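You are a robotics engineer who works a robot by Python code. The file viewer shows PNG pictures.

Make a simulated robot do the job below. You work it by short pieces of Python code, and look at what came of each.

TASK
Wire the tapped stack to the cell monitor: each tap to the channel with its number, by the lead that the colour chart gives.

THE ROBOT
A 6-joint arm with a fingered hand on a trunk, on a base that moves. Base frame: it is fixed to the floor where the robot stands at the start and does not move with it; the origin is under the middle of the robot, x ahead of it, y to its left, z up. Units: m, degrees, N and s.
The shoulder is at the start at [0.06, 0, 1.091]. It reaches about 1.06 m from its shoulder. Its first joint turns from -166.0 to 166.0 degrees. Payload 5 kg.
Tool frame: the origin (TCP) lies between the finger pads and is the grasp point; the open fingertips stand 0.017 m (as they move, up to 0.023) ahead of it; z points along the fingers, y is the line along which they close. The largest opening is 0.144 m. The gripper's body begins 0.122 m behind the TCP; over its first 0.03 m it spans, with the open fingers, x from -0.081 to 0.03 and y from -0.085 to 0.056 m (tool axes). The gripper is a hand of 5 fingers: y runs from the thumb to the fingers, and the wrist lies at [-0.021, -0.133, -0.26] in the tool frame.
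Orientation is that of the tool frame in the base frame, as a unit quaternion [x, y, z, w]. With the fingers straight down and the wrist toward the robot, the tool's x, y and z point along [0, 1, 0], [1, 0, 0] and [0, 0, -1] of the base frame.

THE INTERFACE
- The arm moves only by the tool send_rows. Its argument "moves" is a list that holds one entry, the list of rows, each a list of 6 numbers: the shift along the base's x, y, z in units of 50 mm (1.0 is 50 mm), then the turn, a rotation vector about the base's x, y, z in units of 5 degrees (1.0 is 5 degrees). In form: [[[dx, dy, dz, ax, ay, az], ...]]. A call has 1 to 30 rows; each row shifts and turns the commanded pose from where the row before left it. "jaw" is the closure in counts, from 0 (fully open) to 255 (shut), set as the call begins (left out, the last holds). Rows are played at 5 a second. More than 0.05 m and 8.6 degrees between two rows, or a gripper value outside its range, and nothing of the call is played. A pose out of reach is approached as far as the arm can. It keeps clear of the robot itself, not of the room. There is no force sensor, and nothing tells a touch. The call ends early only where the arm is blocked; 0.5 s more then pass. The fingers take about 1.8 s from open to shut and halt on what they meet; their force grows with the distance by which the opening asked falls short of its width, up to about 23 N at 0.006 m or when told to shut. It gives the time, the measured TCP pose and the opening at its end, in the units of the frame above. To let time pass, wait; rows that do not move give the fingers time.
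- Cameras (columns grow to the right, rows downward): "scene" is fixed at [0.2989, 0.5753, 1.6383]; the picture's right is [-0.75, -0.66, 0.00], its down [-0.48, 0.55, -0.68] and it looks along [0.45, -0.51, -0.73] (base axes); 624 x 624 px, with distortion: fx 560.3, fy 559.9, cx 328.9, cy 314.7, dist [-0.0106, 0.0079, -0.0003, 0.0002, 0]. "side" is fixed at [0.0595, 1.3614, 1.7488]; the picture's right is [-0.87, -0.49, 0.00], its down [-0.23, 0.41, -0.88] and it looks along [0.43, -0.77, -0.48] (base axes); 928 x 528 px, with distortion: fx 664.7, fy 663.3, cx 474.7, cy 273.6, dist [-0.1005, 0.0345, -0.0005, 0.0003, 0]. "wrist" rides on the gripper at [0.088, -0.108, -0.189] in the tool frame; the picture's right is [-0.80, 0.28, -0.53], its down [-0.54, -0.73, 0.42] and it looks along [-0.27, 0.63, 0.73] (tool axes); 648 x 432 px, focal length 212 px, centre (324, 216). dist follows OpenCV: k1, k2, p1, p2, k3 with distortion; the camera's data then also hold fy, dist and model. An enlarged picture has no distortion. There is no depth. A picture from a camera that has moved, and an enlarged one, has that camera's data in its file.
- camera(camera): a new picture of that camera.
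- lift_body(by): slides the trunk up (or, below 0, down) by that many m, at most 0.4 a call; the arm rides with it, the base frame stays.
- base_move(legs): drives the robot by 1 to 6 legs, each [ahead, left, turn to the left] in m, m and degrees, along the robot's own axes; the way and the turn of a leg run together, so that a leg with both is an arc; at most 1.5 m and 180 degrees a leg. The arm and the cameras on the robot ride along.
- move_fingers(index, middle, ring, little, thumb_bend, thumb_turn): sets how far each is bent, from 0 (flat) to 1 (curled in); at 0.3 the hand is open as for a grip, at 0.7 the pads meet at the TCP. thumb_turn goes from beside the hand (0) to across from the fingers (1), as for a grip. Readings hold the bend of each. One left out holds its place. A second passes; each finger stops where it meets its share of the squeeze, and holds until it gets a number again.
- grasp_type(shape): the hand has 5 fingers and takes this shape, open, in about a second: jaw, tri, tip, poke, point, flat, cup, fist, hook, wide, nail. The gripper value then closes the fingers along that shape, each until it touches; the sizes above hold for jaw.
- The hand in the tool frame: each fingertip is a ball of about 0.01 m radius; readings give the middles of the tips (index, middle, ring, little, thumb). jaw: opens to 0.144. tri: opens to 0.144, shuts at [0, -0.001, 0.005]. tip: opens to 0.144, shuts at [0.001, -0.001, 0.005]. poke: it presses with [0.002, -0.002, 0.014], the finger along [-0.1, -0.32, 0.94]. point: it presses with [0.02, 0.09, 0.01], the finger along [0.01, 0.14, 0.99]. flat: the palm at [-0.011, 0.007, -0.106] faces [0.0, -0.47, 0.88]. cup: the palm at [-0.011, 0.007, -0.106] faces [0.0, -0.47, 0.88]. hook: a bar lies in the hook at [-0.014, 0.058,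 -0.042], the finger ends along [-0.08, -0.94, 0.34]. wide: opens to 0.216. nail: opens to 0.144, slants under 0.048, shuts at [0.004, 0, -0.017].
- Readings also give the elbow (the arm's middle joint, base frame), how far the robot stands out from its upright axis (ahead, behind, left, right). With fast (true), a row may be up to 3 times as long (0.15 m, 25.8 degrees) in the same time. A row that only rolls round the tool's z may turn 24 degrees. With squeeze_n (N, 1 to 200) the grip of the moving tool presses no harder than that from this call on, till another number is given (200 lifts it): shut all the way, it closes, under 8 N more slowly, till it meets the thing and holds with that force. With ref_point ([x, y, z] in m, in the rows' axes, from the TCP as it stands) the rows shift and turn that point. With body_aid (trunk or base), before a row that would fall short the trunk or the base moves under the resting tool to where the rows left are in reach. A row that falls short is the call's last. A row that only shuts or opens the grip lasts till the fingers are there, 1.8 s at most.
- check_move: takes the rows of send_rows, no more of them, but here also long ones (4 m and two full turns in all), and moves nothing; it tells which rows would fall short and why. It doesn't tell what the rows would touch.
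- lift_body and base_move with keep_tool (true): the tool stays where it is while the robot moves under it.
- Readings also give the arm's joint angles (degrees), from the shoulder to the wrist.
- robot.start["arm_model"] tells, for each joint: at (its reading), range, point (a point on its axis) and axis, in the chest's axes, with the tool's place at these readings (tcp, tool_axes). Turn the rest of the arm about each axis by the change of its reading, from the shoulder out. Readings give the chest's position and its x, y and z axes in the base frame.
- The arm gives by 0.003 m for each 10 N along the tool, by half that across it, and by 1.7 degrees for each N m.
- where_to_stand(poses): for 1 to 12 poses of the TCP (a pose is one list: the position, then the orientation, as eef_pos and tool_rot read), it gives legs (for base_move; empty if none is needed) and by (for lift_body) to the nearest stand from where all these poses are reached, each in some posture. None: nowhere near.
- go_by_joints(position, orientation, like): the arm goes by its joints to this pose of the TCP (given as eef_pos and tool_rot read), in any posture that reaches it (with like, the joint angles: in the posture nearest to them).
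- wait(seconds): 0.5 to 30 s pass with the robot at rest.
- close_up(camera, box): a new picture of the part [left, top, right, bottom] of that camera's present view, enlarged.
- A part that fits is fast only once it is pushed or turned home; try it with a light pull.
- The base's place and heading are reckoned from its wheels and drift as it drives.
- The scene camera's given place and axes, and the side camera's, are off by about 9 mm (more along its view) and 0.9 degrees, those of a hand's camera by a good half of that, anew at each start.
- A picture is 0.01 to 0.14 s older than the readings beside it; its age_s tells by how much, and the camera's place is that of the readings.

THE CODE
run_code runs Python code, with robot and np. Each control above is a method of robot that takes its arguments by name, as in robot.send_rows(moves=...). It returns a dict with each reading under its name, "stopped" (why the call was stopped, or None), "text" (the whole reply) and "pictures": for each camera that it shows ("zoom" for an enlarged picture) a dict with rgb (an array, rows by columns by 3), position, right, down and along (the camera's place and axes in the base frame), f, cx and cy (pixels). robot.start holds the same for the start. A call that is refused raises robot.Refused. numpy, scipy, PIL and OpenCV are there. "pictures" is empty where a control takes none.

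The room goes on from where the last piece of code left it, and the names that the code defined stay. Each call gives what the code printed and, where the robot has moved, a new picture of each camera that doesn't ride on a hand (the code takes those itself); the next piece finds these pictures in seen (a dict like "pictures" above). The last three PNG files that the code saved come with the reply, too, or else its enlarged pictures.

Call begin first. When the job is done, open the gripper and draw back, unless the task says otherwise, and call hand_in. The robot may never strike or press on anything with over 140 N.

Request:
begin()

```text
The code runs in /workdir/runs/start0.
t: 0.0
eef_pos: [0.5023, -0.1959, 1.1076]
tool_rot: [0.707, 0.707, 0.0, 0.0]
gripper_width: 0.1437
shape: jaw
bend: [0.3, 0.3, 0.3, 0.3, 0.3, 0.97]
fingertips: [[0.0093, 0.0811, 0.0058], [-0.0161, 0.082, 0.0059], [-0.0388, 0.0832, -0.0002], [-0.061, 0.0796, -0.0258], [0.0, -0.0834, 0.0027]]
joint angles: [35.3, -10.8, 0.0, 117.1, 14.8, 53.6, -64.7]
elbow: [0.0385, 0.0192, 1.4454]
trunk travel left (down, up): [-0.5, 0.09]
robot x, y, heading: [0.0, 0.0009, 0.1]
stands out: [0.609, 0.319, 0.319, 0.319]
chest position: [-0.0, -0.0001, 1.0912]
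chest axes: [[1.0, 0.0, -0.0004], [0.0, 1.0, 0.0], [0.0004, 0.0, 1.0]]
at 0 s; pictures: scene, side
```

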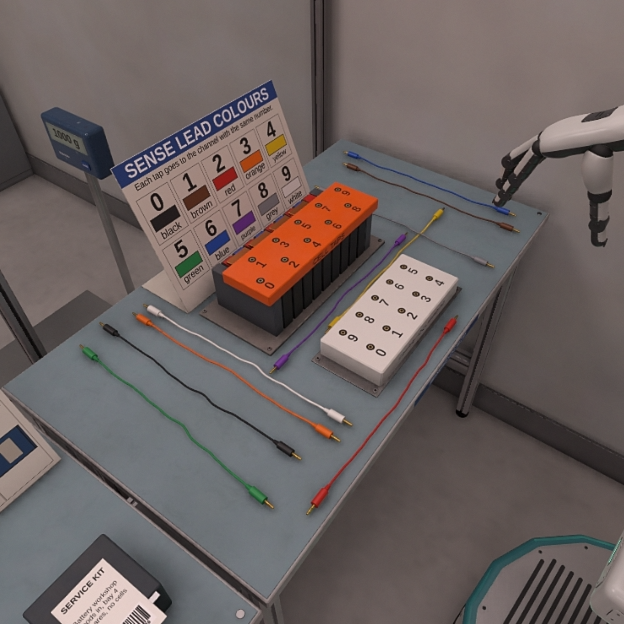

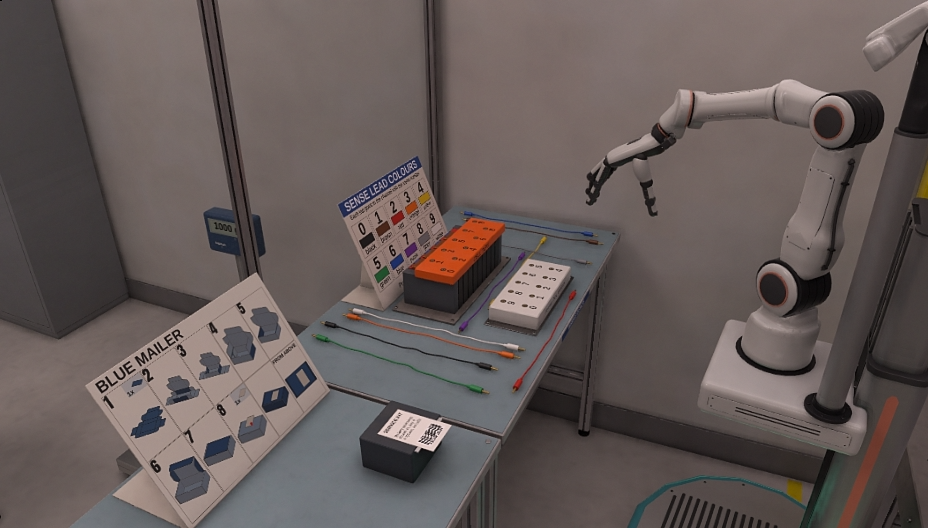

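```python
import pprint
print({k:v for k,v in robot.start.items() if k not in('pictures','text')})
print(robot.start['text'])
for k,p in robot.start['pictures'].items():
    print(k,{a:b for a,b in p.items() if a!='rgb'})
r=robot.close_up(camera='scene',box=[200,160,400,360])
r=robot.close_up(camera='scene',box=[300,230,480,410])
r=robot.close_up(camera='scene',box=[100,70,320,290])
```

```text
{'stopped': None, 't': 0.0, 'eef_pos': [0.5023, -0.1959, 1.1076], 'tool_rot': [0.707, 0.707, 0.0, 0.0], 'gripper_width': 0.1437, 'shape': 'jaw', 'bend': [0.3, 0.3, 0.3, 0.3, 0.3, 0.97], 'fingertips': [[0.0093, 0.0811, 0.0058], [-0.0161, 0.082, 0.0059], [-0.0388, 0.0832, -0.0002], [-0.061, 0.0796, -0.0258], [0.0, -0.0834, 0.0027]], 'joint angles': [35.3, -10.8, 0.0, 117.1, 14.8, 53.6, -64.7], 'elbow': [0.0385, 0.0192, 1.4454], 'trunk travel left (down, up)': [-0.5, 0.09], 'robot x, y, heading': [0.0, 0.0009, 0.1], 'stands out': [0.609, 0.319, 0.319, 0.319], 'chest position': [-0.0, -0.0001, 1.0912], 'chest axes': [[1.0, 0.0, -0.0004], [0.0, 1.0, 0.0], [0.0004, 0.0, 1.0]], 'arm_model': {'at': [35.32, -10.8, 0.0, 117.06, 14.75, 53.6, -64.7], 'range': [[-164.0, 164.0], [-84.0, 118.0], [0.0, 0.0], [2.0, 147.0], [-164.0, 164.0], [-164.0, 164.0], [-172.0, 172.0]], 'point': [[0.0596, 0.0, -0.1714], [0.0596, 0.0, 0.0003], [0.0433, 0.0115, 0.1045], [0.0367, 0.0161, 0.3551], [0.1485, -0.0631, 0.3559], [0.367, -0.2179, 0.2779], [0.4092, -0.2179, 0.222]], 'axis': [[0.0004, 0.0, -1.0], [0.5782, 0.8159, 0.0002], [0.0, 0.0, 0.0], [0.5782, 0.8159, 0.0002], [0.7834, -0.5551, -0.2797], [0.9263, 0.3699, 0.0719], [0.6021, -0.0002, -0.7984]], 'slides': [False, False, False, False, False, False, False], 'tcp': [0.5005, -0.1967, 0.0177], 'tool_axes': [[0.0002, 1.0, -0.0001], [1.0, -0.0002, 0.0003], [0.0003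, -0.0001, -1.0]]}}
t: 0.0
eef_pos: [0.5023, -0.1959, 1.1076]
tool_rot: [0.707, 0.707, 0.0, 0.0]
gripper_width: 0.1437
shape: jaw
bend: [0.3, 0.3, 0.3, 0.3, 0.3, 0.97]
fingertips: [[0.0093, 0.0811, 0.0058], [-0.0161, 0.082, 0.0059], [-0.0388, 0.0832, -0.0002], [-0.061, 0.0796, -0.0258], [0.0, -0.0834, 0.0027]]
joint angles: [35.3, -10.8, 0.0, 117.1, 14.8, 53.6, -64.7]
elbow: [0.0385, 0.0192, 1.4454]
trunk travel left (down, up): [-0.5, 0.09]
robot x, y, heading: [0.0, 0.0009, 0.1]
stands out: [0.609, 0.319, 0.319, 0.319]
chest position: [-0.0, -0.0001, 1.0912]
chest axes: [[1.0, 0.0, -0.0004], [0.0, 1.0, 0.0], [0.0004, 0.0, 1.0]]
scene {'position': array([0.2989, 0.5753, 1.6383]), 'right': array([-0.7508, -0.6606,  0.    ]), 'down': array([-0.4828,  0.5487, -0.6825]), 'along': array([ 0.4508, -0.5124, -0.7309]), 'f': 560.3, 'cx': 328.9, 'cy': 314.7, 'fy': 559.9, 'dist': array([-0.0106,  0.0079, -0.0003,  0.0002,  0.    ]), 'model': 'radial', 'age_s': 0.095}
wrist {'position': array([ 0.3946, -0.1111,  1.2968]), 'right': array([ 0.2845, -0.7956,  0.5348]), 'down': array([-0.7254, -0.5434, -0.4225]), 'along': array([ 0.6268, -0.2678, -0.7317]), 'f': 211.8, 'cx': 324.0, 'cy': 216.0, 'age_s': 0.052}
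side {'position': array([0.0595, 1.3614, 1.7488]), 'right': array([-0.8711, -0.491 ,  0.    ]), 'down': array([-0.2339,  0.4149, -0.8793]), 'along': array([ 0.4318, -0.766 , -0.4763]), 'f': 664.7, 'cx': 474.7, 'cy': 273.6, 'fy': 663.3, 'dist': array([-0.1005,  0.0345, -0.0005,  0.0003,  0.    ]), 'model': 'radial', 'age_s': 0.04}
at 0 s; pictures: 002_zoom.png, 003_zoom.png, 004_zoom.png
```

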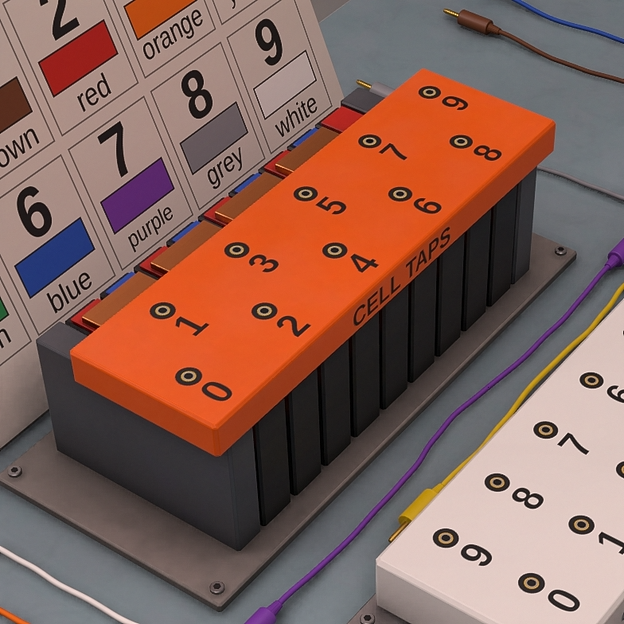

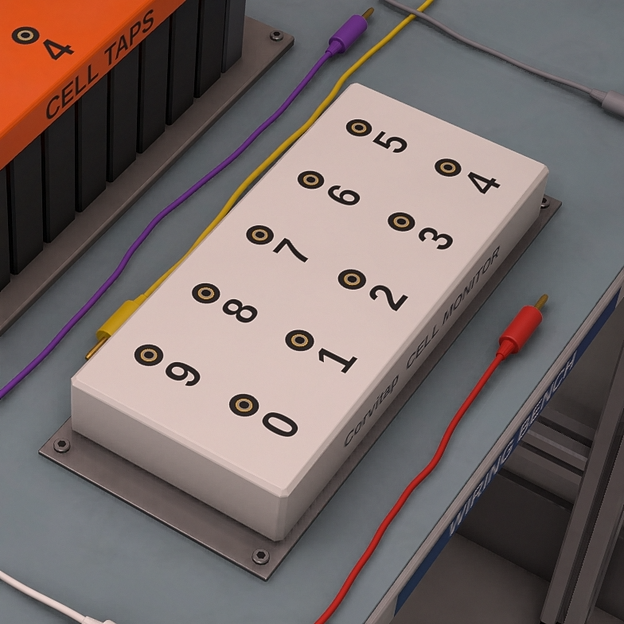

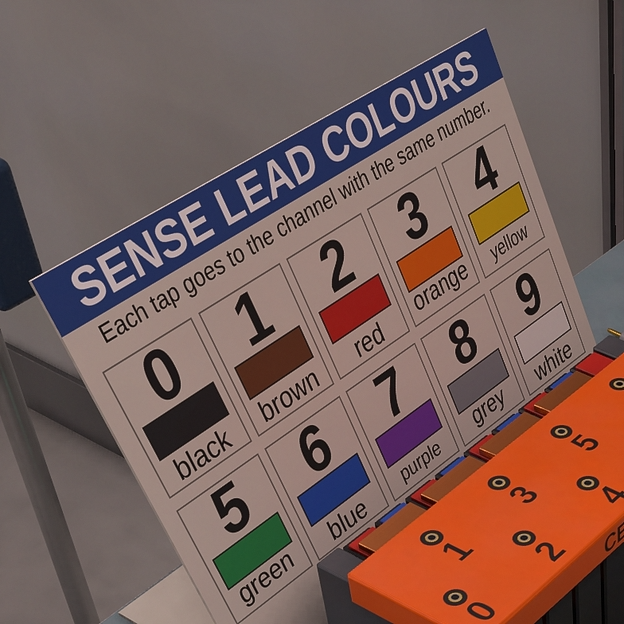

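```python
from PIL import Image
import cv2, time
r=robot.camera(camera='wrist')
print(r['text'])
Image.fromarray(r['pictures']['wrist']['rgb']).resize((1296,864),Image.LANCZOS).save('w.png')
r=robot.close_up(camera='scene',box=[230,400,370,540])
print({a:b for a,b in r['pictures']['zoom'].items() if a!='rgb'})
Image.fromarray(r['pictures']['zoom']['rgb']).save('z1.png')
r=robot.close_up(camera='side',box=[300,150,640,410])
print({a:b for a,b in r['pictures']['zoom'].items() if a!='rgb'})
Image.fromarray(r['pictures']['zoom']['rgb']).save('z2.png')
```

```text
taken
{'position': array([0.2989, 0.5753, 1.6383]), 'right': array([-0.7508, -0.6606,  0.    ]), 'down': array([-0.4828,  0.5487, -0.6825]), 'along': array([ 0.4508, -0.5124, -0.7309]), 'f': 2487.2, 'cx': 440.6, 'cy': -379.2, 'age_s': 0.095}
{'position': array([0.0595, 1.3614, 1.7488]), 'right': array([-0.8711, -0.491 ,  0.    ]), 'down': array([-0.2339,  0.4149, -0.8793]), 'along': array([ 0.4318, -0.766 , -0.4763]), 'f': 1324.3, 'cx': 473.6, 'cy': 249.1, 'age_s': 0.04}
at 0 s; pictures: w.png, z1.png, z2.png
```

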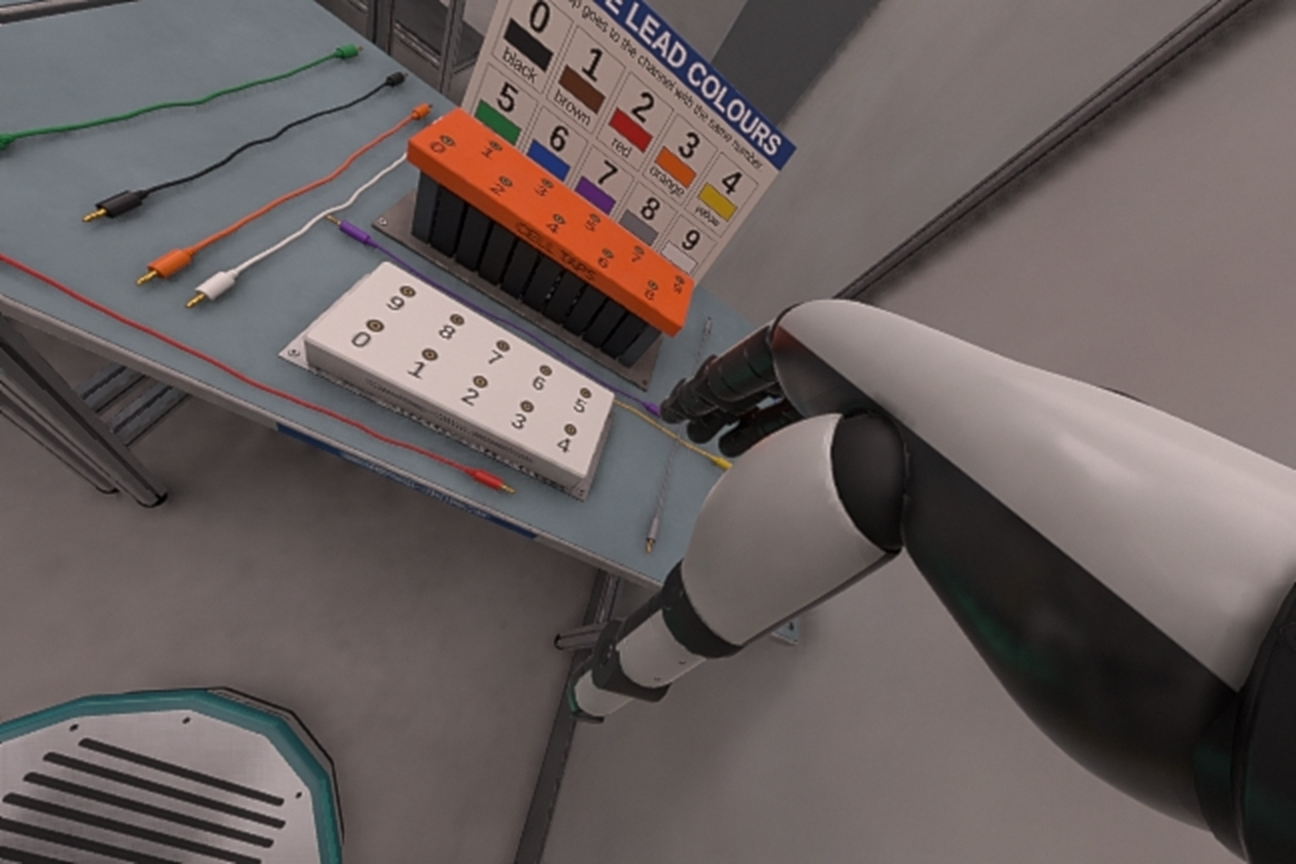

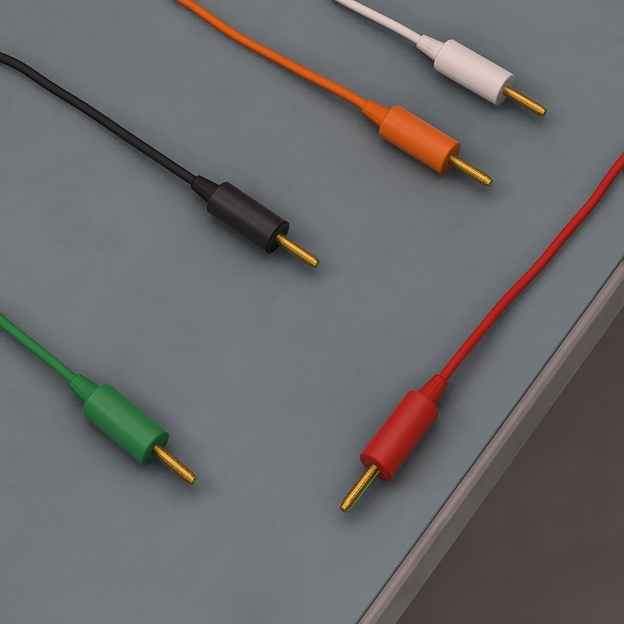

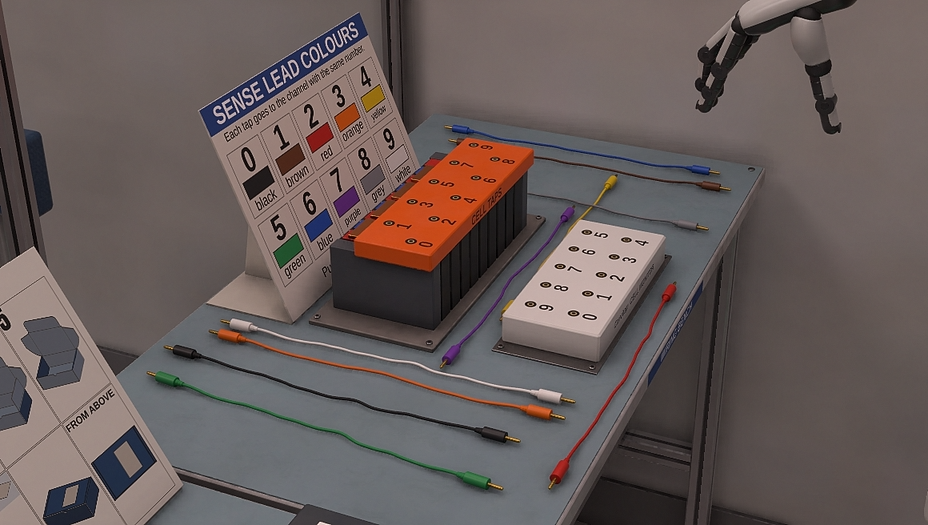

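```python
from scipy.spatial.transform import Rotation as Rot
from scipy.optimize import least_squares
def save(p,name,scale=1):
    im=Image.fromarray(p['rgb'] if isinstance(p,dict) else p)
    if scale!=1: im=im.resize((int(im.width*scale),int(im.height*scale)),Image.LANCZOS)
    im.save(name)
def zoom(cam,box,name=None):
    p=robot.close_up(camera=cam,box=[float(b) for b in box])['pictures']['zoom']
    if name: save(p,name)
    return p
z=zoom('side',[380,240,500,320],'z1.png')
z=zoom('scene',[150,220,270,340],'z2.png')
z=zoom('scene',[320,130,560,290],'z3.png')
```

```text
at 0 s; pictures: z1.png, z2.png, z3.png
```

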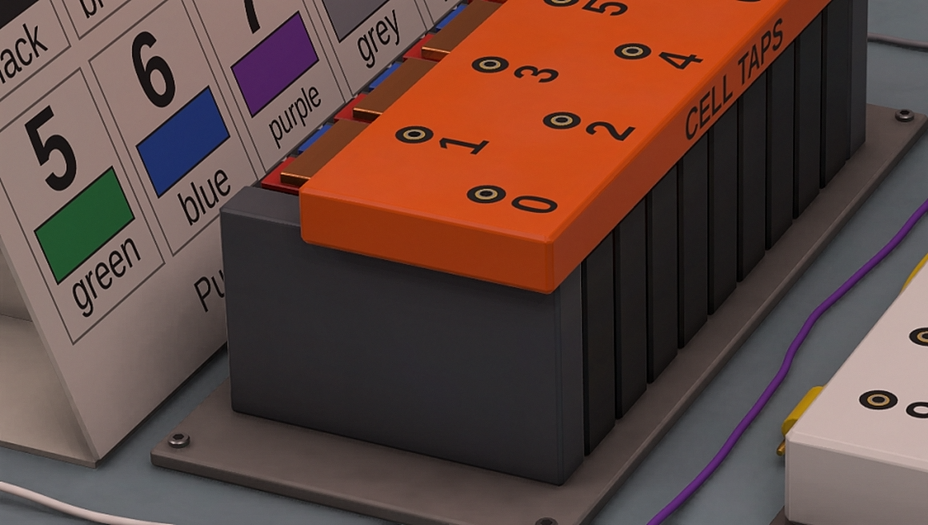

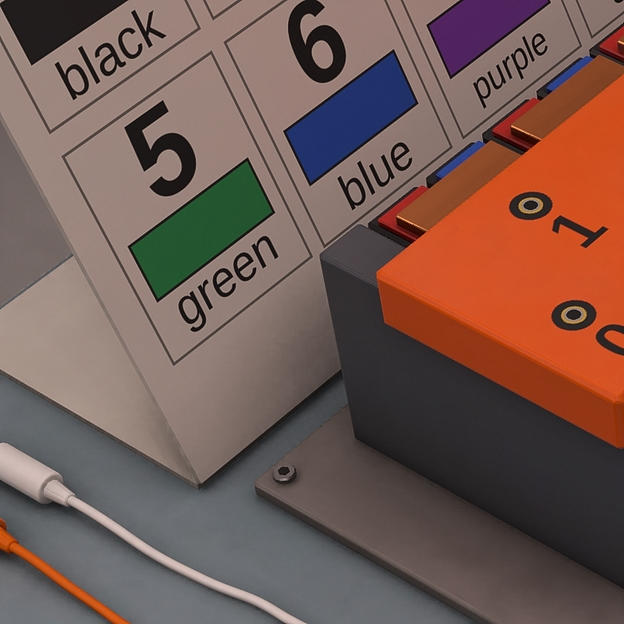

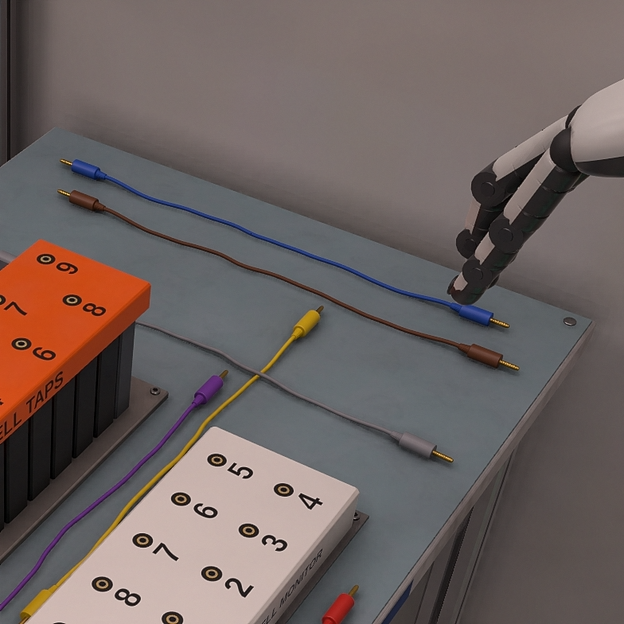

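```python
def camR(p): return np.array([p['right'],p['down'],p['along']],float)
def proj(p,X):
    X=np.atleast_2d(np.array(X,float)); c=(X-p['position'])@camR(p).T
    x=c[:,0]/c[:,2]; y=c[:,1]/c[:,2]
    if 'dist' in p:
        k1,k2,p1,p2,k3=p['dist']; r2=x*x+y*y; k=1+k1*r2+k2*r2*r2+k3*r2**3
        x,y=x*k+2*p1*x*y+p2*(r2+2*x*x), y*k+p1*(r2+2*y*y)+2*p2*x*y
    return np.c_[p['f']*x+p['cx'],p.get('fy',p['f'])*y+p['cy']]
def ray(p,uv):
    x=(uv[0]-p['cx'])/p['f']; y=(uv[1]-p['cy'])/p.get('fy',p['f'])
    if 'dist' in p:
        x,y=cv2.undistortPoints(np.array([[[x,y]]],float),np.eye(3),np.array(p['dist'],float))[0,0]
    d=np.array([x,y,1.0])@camR(p); return np.array(p['position'],float),d/np.linalg.norm(d)
def tri(obs):
    A=np.zeros((3,3));b=np.zeros(3);rs=[ray(p,uv) for p,uv in obs]
    for o,d in rs:
        M=np.eye(3)-np.outer(d,d);A+=M;b+=M@o
    X=np.linalg.solve(A,b)
    return X,[float(np.linalg.norm(np.cross(X-o,d))) for o,d in rs]
def onz(p,uv,z):
    o,d=ray(p,uv); return o+d*(z-o[2])/d[2]
np.set_printoptions(precision=4,suppress=True,linewidth=150)
S0=robot.start['pictures']['scene'];D0=robot.start['pictures']['side'];W0=robot.start['pictures']['wrist']
zs=zoom('side',[300,150,640,410])
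zsc=zoom('scene',[200,160,400,360]); zm=zoom('scene',[300,230,480,410])
for n,o in {'T0':[(zs,(412,242)),(zsc,(188,376)),(W0,(224,70.5))],'T9':[(zs,(474,145)),(zsc,(429,92)),(W0,(340,140))],'M0':[(zs,(573,313)),(zm,(243,405)),(W0,(187.5,163))],'M5':[(zs,(587,232)),(zm,(358,128)),(W0,(293,196.5))],'redtip':[(zs,(550,488)),(S0,(308,514))],'blacktip':[(zs,(520,442)),(S0,(301,459)),(W0,(41,109))]}.items():
    print(n,*tri(o))
```

```text
T0 [0.8568 0.1175 0.9651] [0.007534878495070942, 0.0038000793843158435, 0.006855582619112165]
T9 [ 0.9393 -0.1877  0.9628] [0.007948069230632059, 0.006595157939901736, 0.00969556059785873]
M0 [0.6587 0.0522 0.8811] [0.004943220847884544, 0.003051867389080024, 0.003041185608698911]
M5 [ 0.7423 -0.1638  0.8768] [0.006821536585081766, 0.0054152659428349445, 0.005984826526838327]
redtip [0.5458 0.3368 0.8446] [0.0029112035169071146, 0.002911203516907266]
blacktip [0.6149 0.2792 0.8453] [0.0056569406206846175, 0.0020118555730450757, 0.003785903699102491]
at 0 s; pictures: 011_zoom.png, 012_zoom.png, 013_zoom.png
```

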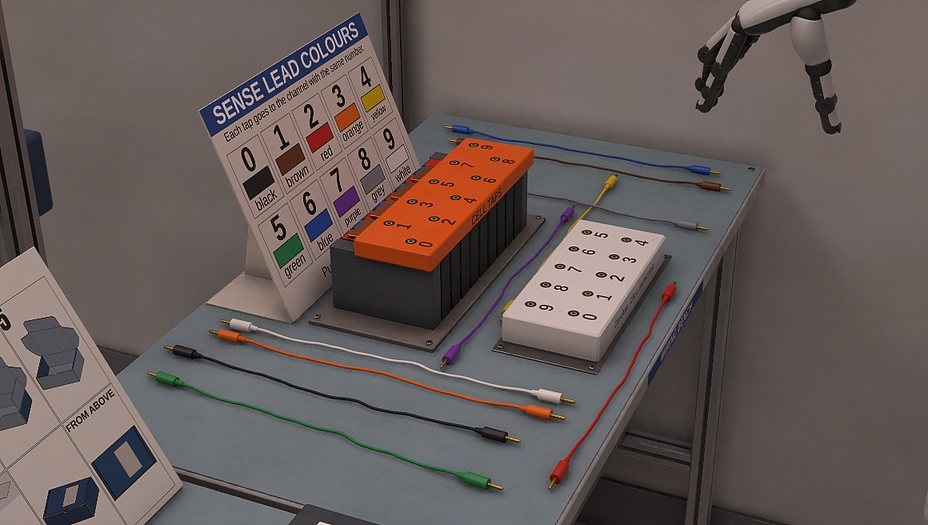

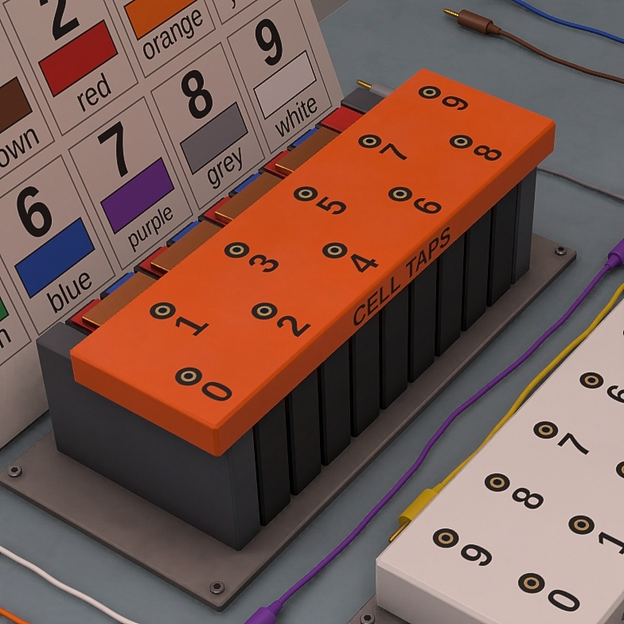

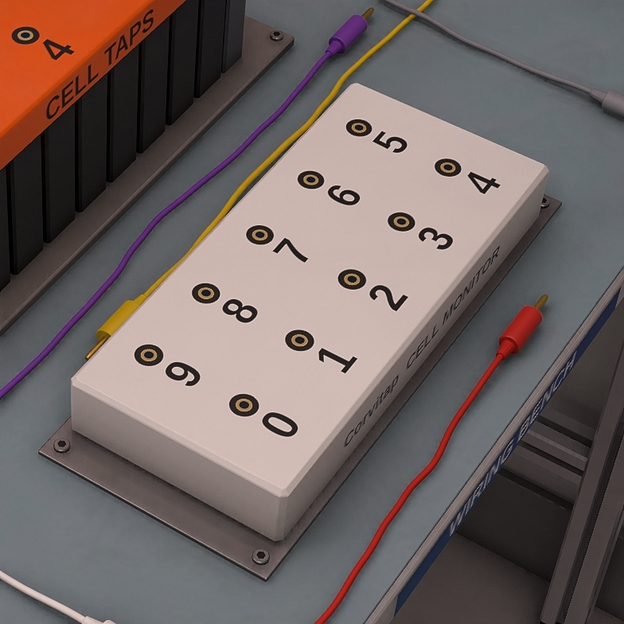

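```python
ST={'r':robot.start}
def keep(r):
    if 'eef_pos' in r: ST['r']=r
    return r
def show(r): print({k:r[k] for k in ('t','eef_pos','tool_rot','gripper_width','bend','fingertips','joint angles','stopped') if k in r})
ims=[]
def handviews(tag):
    P=np.array(ST['r']['eef_pos'])+[0,0,0.04]
    u=proj(D0,P)[0]; a=zoom('side',[u[0]-100,u[1]-57,u[0]+100,u[1]+57])['rgb']
    w=robot.camera(camera='wrist')['pictures']['wrist']['rgb']
    return np.hstack([cv2.resize(a,(760,432)),w])
for sh in ['tip','nail']:
    r=keep(robot.grasp_type(shape=sh)); show(r)
    v=[handviews(sh)]
    for j in (180,225,255):
        r=keep(robot.send_rows(moves=[[[0]*6]*3],jaw=j)); print(j); show(r)
        if j!=180: v.append(handviews(sh))
    save(np.vstack(v),sh+'.png')
print(r['text'])
```

```text
{'t': 0.9, 'eef_pos': [0.5021, -0.1959, 1.1079], 'tool_rot': [0.708, 0.706, 0.0, 0.0], 'gripper_width': 0.14, 'bend': [0.32, 0.9, 0.94, 0.92, 0.31, 0.97], 'fingertips': [[0.0015, 0.0759, 0.006], [-0.0128, -0.0052, -0.0604], [-0.0373, -0.0113, -0.0765], [-0.0516, -0.0137, -0.0794], [0.0, -0.0834, 0.0027]], 'joint angles': [35.3, -10.9, 0.0, 117.1, 14.7, 53.5, -64.6], 'stopped': None}
180
{'t': 3.6, 'eef_pos': [0.5024, -0.196, 1.1074], 'tool_rot': [0.707, 0.707, 0.0, 0.0], 'gripper_width': 0.0394, 'bend': [0.58, 0.93, 0.95, 0.96, 0.59, 1.0], 'fingertips': [[0.0007, 0.0304, 0.006], [-0.0119, -0.0049, -0.0666], [-0.0355, -0.0099, -0.0781], [-0.0522, -0.0113, -0.0869], [0.0002, -0.0319, 0.0047]], 'joint angles': [35.3, -10.7, 0.0, 117.0, 14.7, 53.6, -64.7], 'stopped': None}
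225
{'t': 5.3, 'eef_pos': [0.5025, -0.196, 1.1074], 'tool_rot': [0.707, 0.707, 0.0, 0.0], 'gripper_width': 0.015, 'bend': [0.65, 0.93, 0.95, 0.96, 0.66, 1.0], 'fingertips': [[0.0011, 0.0176, 0.0055], [-0.0119, -0.0049, -0.0666], [-0.0354, -0.0094, -0.0792], [-0.0527, -0.0122, -0.0883], [0.0003, -0.0192, 0.0041]], 'joint angles': [35.3, -10.7, 0.0, 117.0, 14.7, 53.6, -64.7], 'stopped': None}
255
{'t': 6.8, 'eef_pos': [0.5024, -0.196, 1.1075], 'tool_rot': [0.707, 0.707, 0.0, 0.0], 'gripper_width': 0.0, 'bend': [0.7, 0.96, 0.98, 0.99, 0.7, 1.0], 'fingertips': [[0.0031, 0.0048, 0.0057], [-0.0122, -0.0052, -0.0742], [-0.0345, -0.0104, -0.0855], [-0.0506, -0.0102, -0.0932], [-0.0001, -0.008, 0.0045]], 'joint angles': [35.3, -10.7, 0.0, 117.0, 14.7, 53.6, -64.7], 'stopped': None}
{'t': 7.7, 'eef_pos': [0.5025, -0.196, 1.1074], 'tool_rot': [0.707, 0.707, 0.0, 0.0], 'gripper_width': 0.1346, 'bend': [0.31, 0.94, 0.97, 0.98, 0.33, 0.98], 'fingertips': [[0.0001, 0.0774, 0.0049], [-0.0112, -0.0064, -0.0702], [-0.0345, -0.0121, -0.0822], [-0.0506, -0.0126, -0.0912], [0.0009, -0.0747, 0.0049]], 'joint angles': [35.3, -10.7, 0.0, 117.0, 14.7, 53.6, -64.7], 'stopped': None}
180
{'t': 10.7, 'eef_pos': [0.5024, -0.196, 1.1075], 'tool_rot': [0.707, 0.707, 0.0, 0.0], 'gripper_width': 0.0405, 'bend': [0.69, 0.93, 0.95, 0.96, 0.48, 1.0], 'fingertips': [[0.0017, 0.0312, -0.0163], [-0.0137, -0.0059, -0.068], [-0.0354, -0.0095, -0.0782], [-0.0526, -0.0119, -0.0878], [0.0026, -0.0316, -0.0179]], 'joint angles': [35.3, -10.7, 0.0, 117.0, 14.7, 53.6, -64.7], 'stopped': None}
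225
{'t': 12.5, 'eef_pos': [0.5025, -0.196, 1.1074], 'tool_rot': [0.707, 0.707, 0.0, 0.0], 'gripper_width': 0.0166, 'bend': [0.73, 0.93, 0.95, 0.96, 0.5, 1.0], 'fingertips': [[0.0044, 0.0188, -0.016], [-0.0117, -0.0053, -0.0678], [-0.0347, -0.0106, -0.0791], [-0.0526, -0.0119, -0.0878], [0.0033, -0.0197, -0.018]], 'joint angles': [35.3, -10.7, 0.0, 117.0, 14.7, 53.6, -64.7], 'stopped': None}
255
{'t': 14.2, 'eef_pos': [0.5024, -0.196, 1.1075], 'tool_rot': [0.707, 0.707, 0.0, 0.0], 'gripper_width': 0.0, 'bend': [0.76, 0.97, 0.98, 0.99, 0.58, 1.0], 'fingertips': [[0.005, 0.0062, -0.015], [-0.0123, -0.0057, -0.0753], [-0.0345, -0.0098, -0.0854], [-0.0508, -0.0101, -0.0942], [0.0026, -0.0077, -0.0183]], 'joint angles': [35.3, -10.7, 0.0, 117.0, 14.7, 53.6, -64.7], 'stopped': None}
t: 14.2
eef_pos: [0.5024, -0.196, 1.1075]
tool_rot: [0.707, 0.707, 0.0, 0.0]
gripper_width: 0.0
shape: nail
bend: [0.76, 0.97, 0.98, 0.99, 0.58, 1.0]
fingertips: [[0.005, 0.0062, -0.015], [-0.0123, -0.0057, -0.0753], [-0.0345, -0.0098, -0.0854], [-0.0508, -0.0101, -0.0942], [0.0026, -0.0077, -0.0183]]
joint angles: [35.3, -10.7, 0.0, 117.0, 14.7, 53.6, -64.7]
elbow: [0.0368, 0.0166, 1.4468]
joints allow a turn about the tool's z of: [190.0, -90.0]
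trunk travel left (down, up): [-0.5, 0.09]
robot x, y, heading: [0.0, 0.0009, 0.1]
stands out: [0.57, 0.319, 0.319, 0.319]
chest position: [-0.0, -0.0002, 1.0912]
chest axes: [[1.0, 0.0, -0.0004], [0.0, 1.0, 0.0], [0.0004, 0.0, 1.0]]
at 14 s; pictures: scene, side, tip.png, nail.png
```

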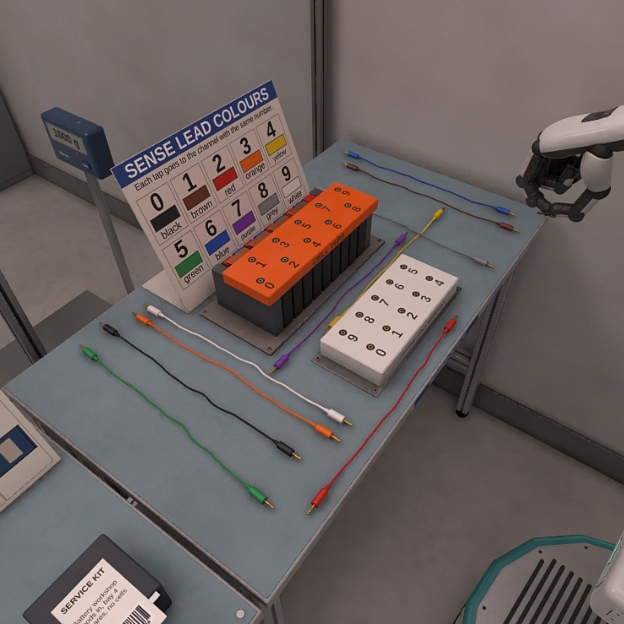

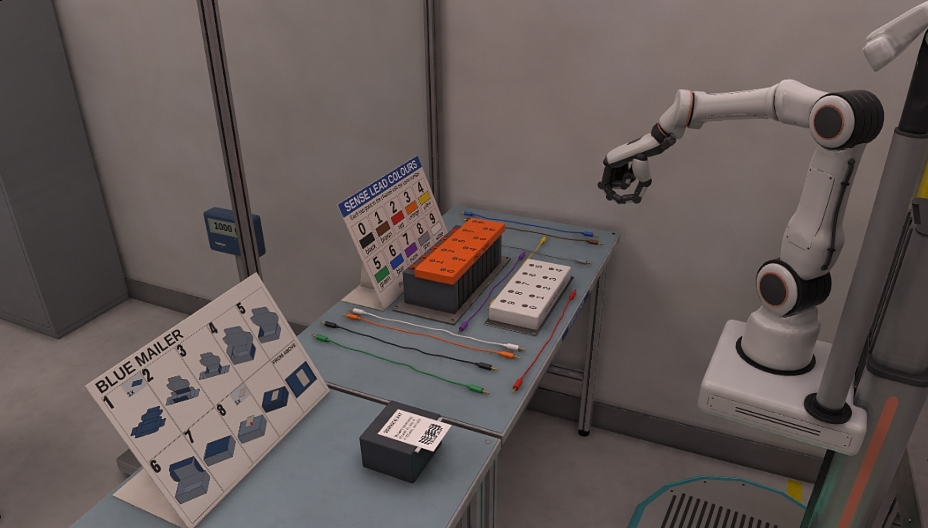

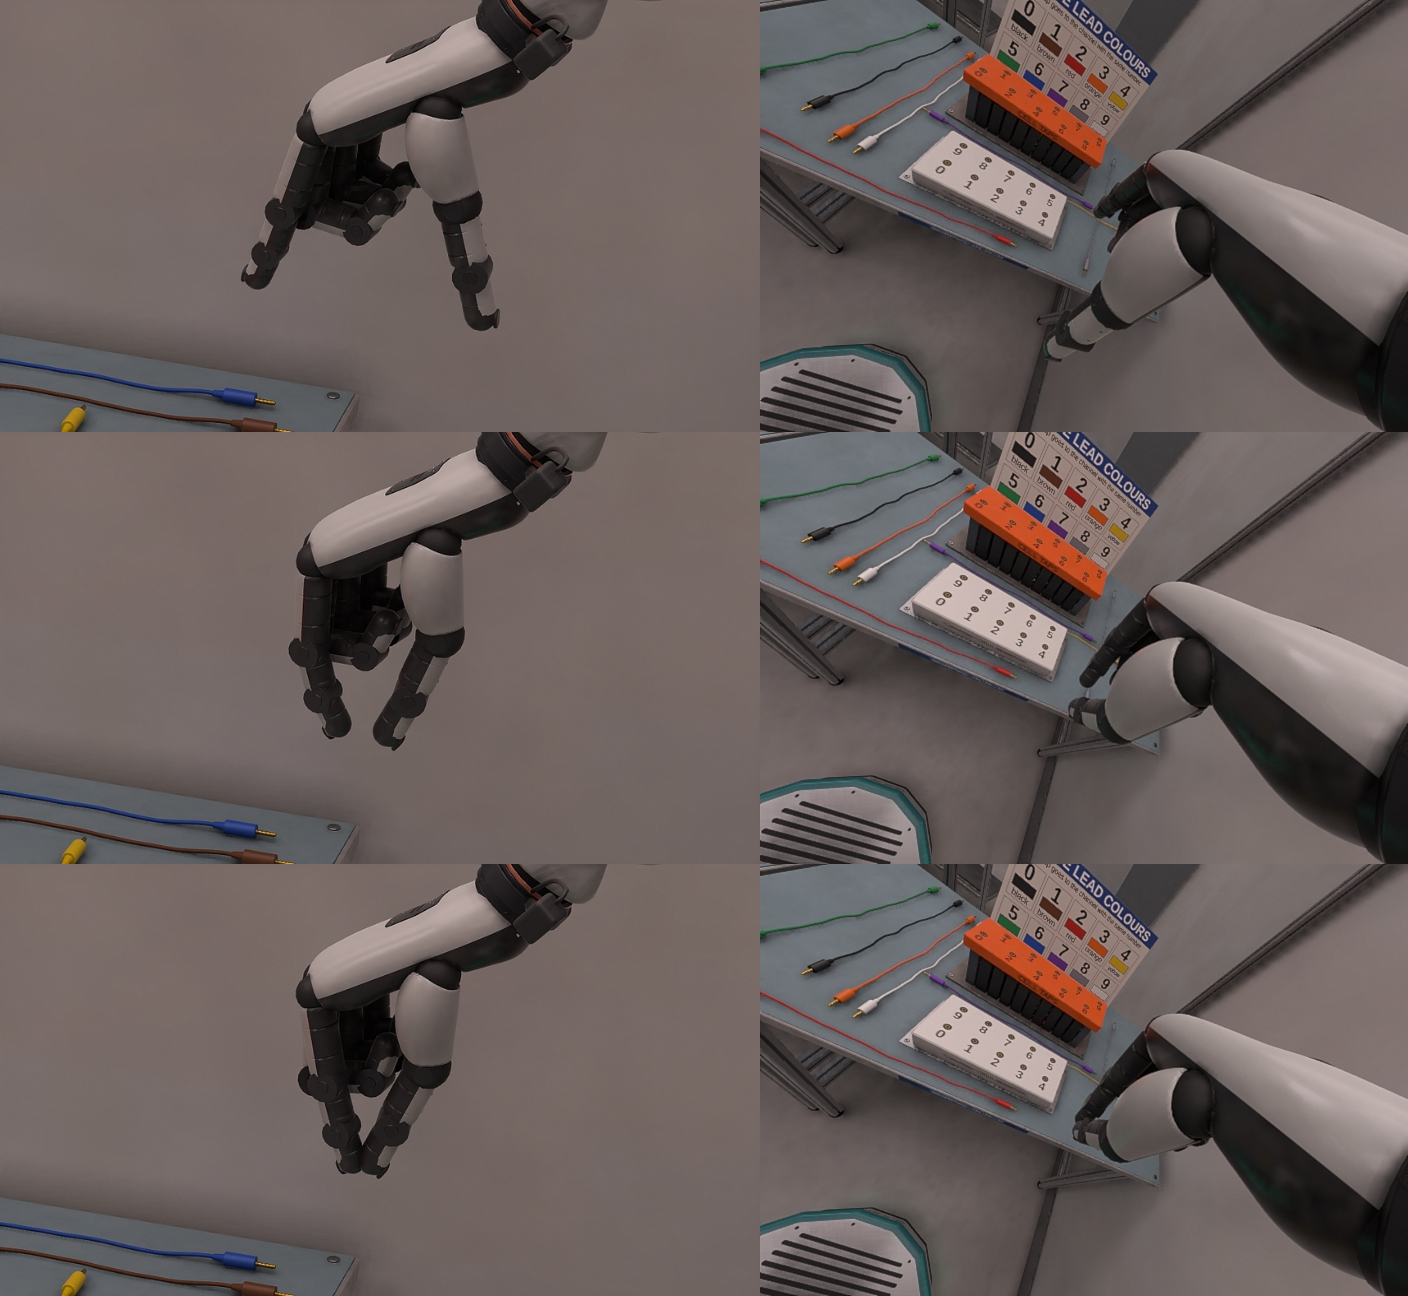

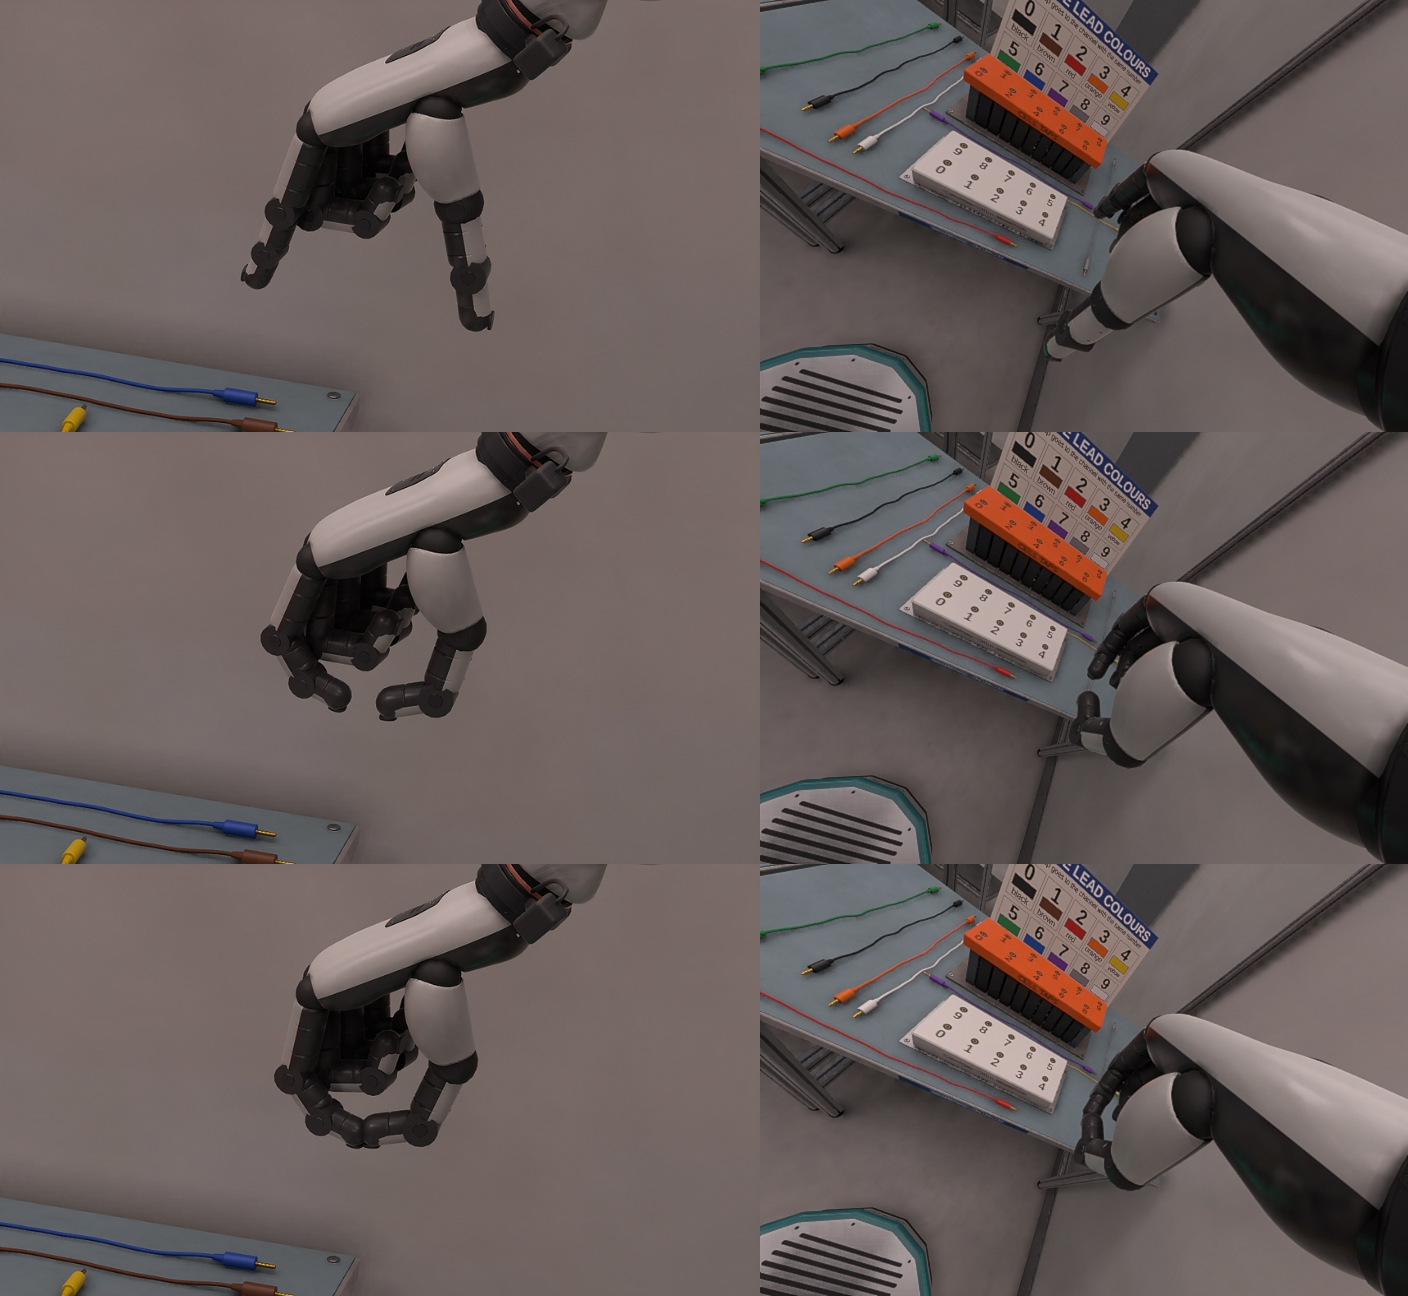

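```python
AM=robot.start['arm_model']
JI=[0,1,3,4,5,6]
Q0=np.array(AM['at'])[JI];JR=np.array(AM['range'])[JI];JP=np.array(AM['point'])[JI];JA=np.array(AM['axis'])[JI];JA/=np.linalg.norm(JA,axis=1)[:,None]
TCP0=np.array(AM['tcp']);RT0=Rot.from_matrix(np.array(AM['tool_axes']).T).as_matrix()
def rodr(a,t):
    K=np.array([[0,-a[2],a[1]],[a[2],0,-a[0]],[-a[1],a[0],0]]);return np.eye(3)+np.sin(t)*K+(1-np.cos(t))*K@K
def fk(q,full=False):
    R=np.eye(3);t=np.zeros(3);ps=[];ax=[]
    for i in range(6):
        ps.append(R@JP[i]+t);ax.append(R@JA[i])
        Ri=rodr(JA[i],np.radians(q[i]-Q0[i]));t=t+R@(JP[i]-Ri@JP[i]);R=R@Ri
    if full: return R@TCP0+t,R@RT0,np.array(ps),np.array(ax)
    return R@TCP0+t,R@RT0
def chest():
    r=ST['r'];return np.array(r['chest position']),np.array(r['chest axes']).T
def ik(P,R,q,ch=None,it=60):
    c,C=ch or chest();P=C.T@(np.array(P)-c);R=C.T@R;q=np.array(q,float)
    for k in range(it):
        p,r,ps,ax=fk(q,True);e=np.r_[P-p,0.3*Rot.from_matrix(R@r.T).as_rotvec()]
        if np.linalg.norm(e)<2e-4: return q,True
        J=np.vstack([np.cross(ax,p-ps).T,0.3*ax.T])
        dq=np.linalg.solve(J.T@J+1e-4*np.eye(6),J.T@e);m=np.abs(dq).max()
        if m>0.3:dq*=0.3/m
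        q=np.clip(q+np.degrees(dq),JR[:,0],JR[:,1])
    return q,False
def curq(): return np.array(ST['r']['joint angles'])[JI]
def pose():
    r=ST['r'];return np.array(r['eef_pos']),Rot.from_quat(r['tool_rot']).as_matrix()
CMD={'P':np.array([0.5023,-0.1959,1.1076]),'R':Rot.from_quat([0.707,0.707,0,0]).as_matrix()}
def mkrows(P0,R0,P,R,step=0.03,ang=6.0):
    d=np.array(P)-P0;w=np.degrees(Rot.from_matrix(R@R0.T).as_rotvec())
    n=int(max(1,np.ceil(np.linalg.norm(d)/step-1e-9),np.ceil(np.linalg.norm(w)/ang-1e-9)))
    return [list(map(float,np.r_[d/n/0.05,w/n/5]))]*n
def play(rows,**kw):
    for i in range(0,len(rows),30):
        r=keep(robot.send_rows(moves=[rows[i:i+30]],**kw))
        if r['stopped']: print('STOPPED:',r['stopped']);break
    return r
def move(P=None,R=None,step=0.03,ang=6.0,**kw):
    P0,R0=pose()
    P=P0 if P is None else np.array(P,float);R=R0 if R is None else R
    r=play(mkrows(P0,R0,P,R,step,ang),**kw)
    p,Rm=pose();e=P-p;ea=np.degrees(Rot.from_matrix(R@Rm.T).as_rotvec())
    if np.linalg.norm(e)>0.002 or np.linalg.norm(ea)>0.7: print('pose err',e,ea,r['text'][:300])
    return r
DN=np.array([0,0,-1.0])
def hv(a): return np.array([np.cos(np.radians(a)),np.sin(np.radians(a)),0])
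def Rpick(pa,al):
    p=hv(pa);a=np.radians(al);z=np.sin(a)*p+np.cos(a)*DN;x=np.cos(a)*p-np.sin(a)*DN
    return np.c_[x,np.cross(z,x),z]
def Rins(ha,th): return Rpick(ha+180,-th)
print(fk(curq())[0]+chest()[0],pose()[0])
r=keep(robot.grasp_type(shape='tip'))
r=move([0.70,-0.10,1.10],Rpick(90,0),jaw=200);show(r)
w=robot.camera(camera='wrist')['pictures']['wrist'];save(w,'w.png',2)
print({a:b for a,b in w.items() if a!='rgb'})
```

```text
[ 0.5008 -0.1971  1.1085] [ 0.5024 -0.196   1.1075]
pose err [-0.0006  0.0017 -0.0009] [ 0.081 -0.081 -0.   ] t: 18.2
eef_pos: [0.7006, -0.1017, 1.1009]
tool_rot: [0.707, 0.707, -0.001, 0.0]
gripper_width: 0.0285
shape: tip
bend: [0.61, 0.93, 0.95, 0.96, 0.62, 1.0]
fingertips: [[0.0002, 0.0255, 0.0059], [-0.0125, -0.0045, -0.0678], [-0.0353, -0.0102, -0.0792], [-0.0522, -0.0113, -0.0885], [-0.0002, -0.0269,
{'t': 18.2, 'eef_pos': [0.7006, -0.1017, 1.1009], 'tool_rot': [0.707, 0.707, -0.001, 0.0], 'gripper_width': 0.0285, 'bend': [0.61, 0.93, 0.95, 0.96, 0.62, 1.0], 'fingertips': [[0.0002, 0.0255, 0.0059], [-0.0125, -0.0045, -0.0678], [-0.0353, -0.0102, -0.0792], [-0.0522, -0.0113, -0.0885], [-0.0002, -0.0269, 0.0041]], 'joint angles': [13.8, 12.3, 0.0, 92.4, 0.9, 46.2, -33.1], 'stopped': None}
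{'position': array([ 0.5932, -0.0152,  1.2888]), 'right': array([ 0.2843, -0.7967,  0.5333]), 'down': array([-0.7262, -0.5423, -0.4227]), 'along': array([ 0.6261, -0.267 , -0.7327]), 'f': 211.8, 'cx': 324.0, 'cy': 216.0, 'age_s': 0.052}
at 18 s; pictures: scene, side, w.png
```

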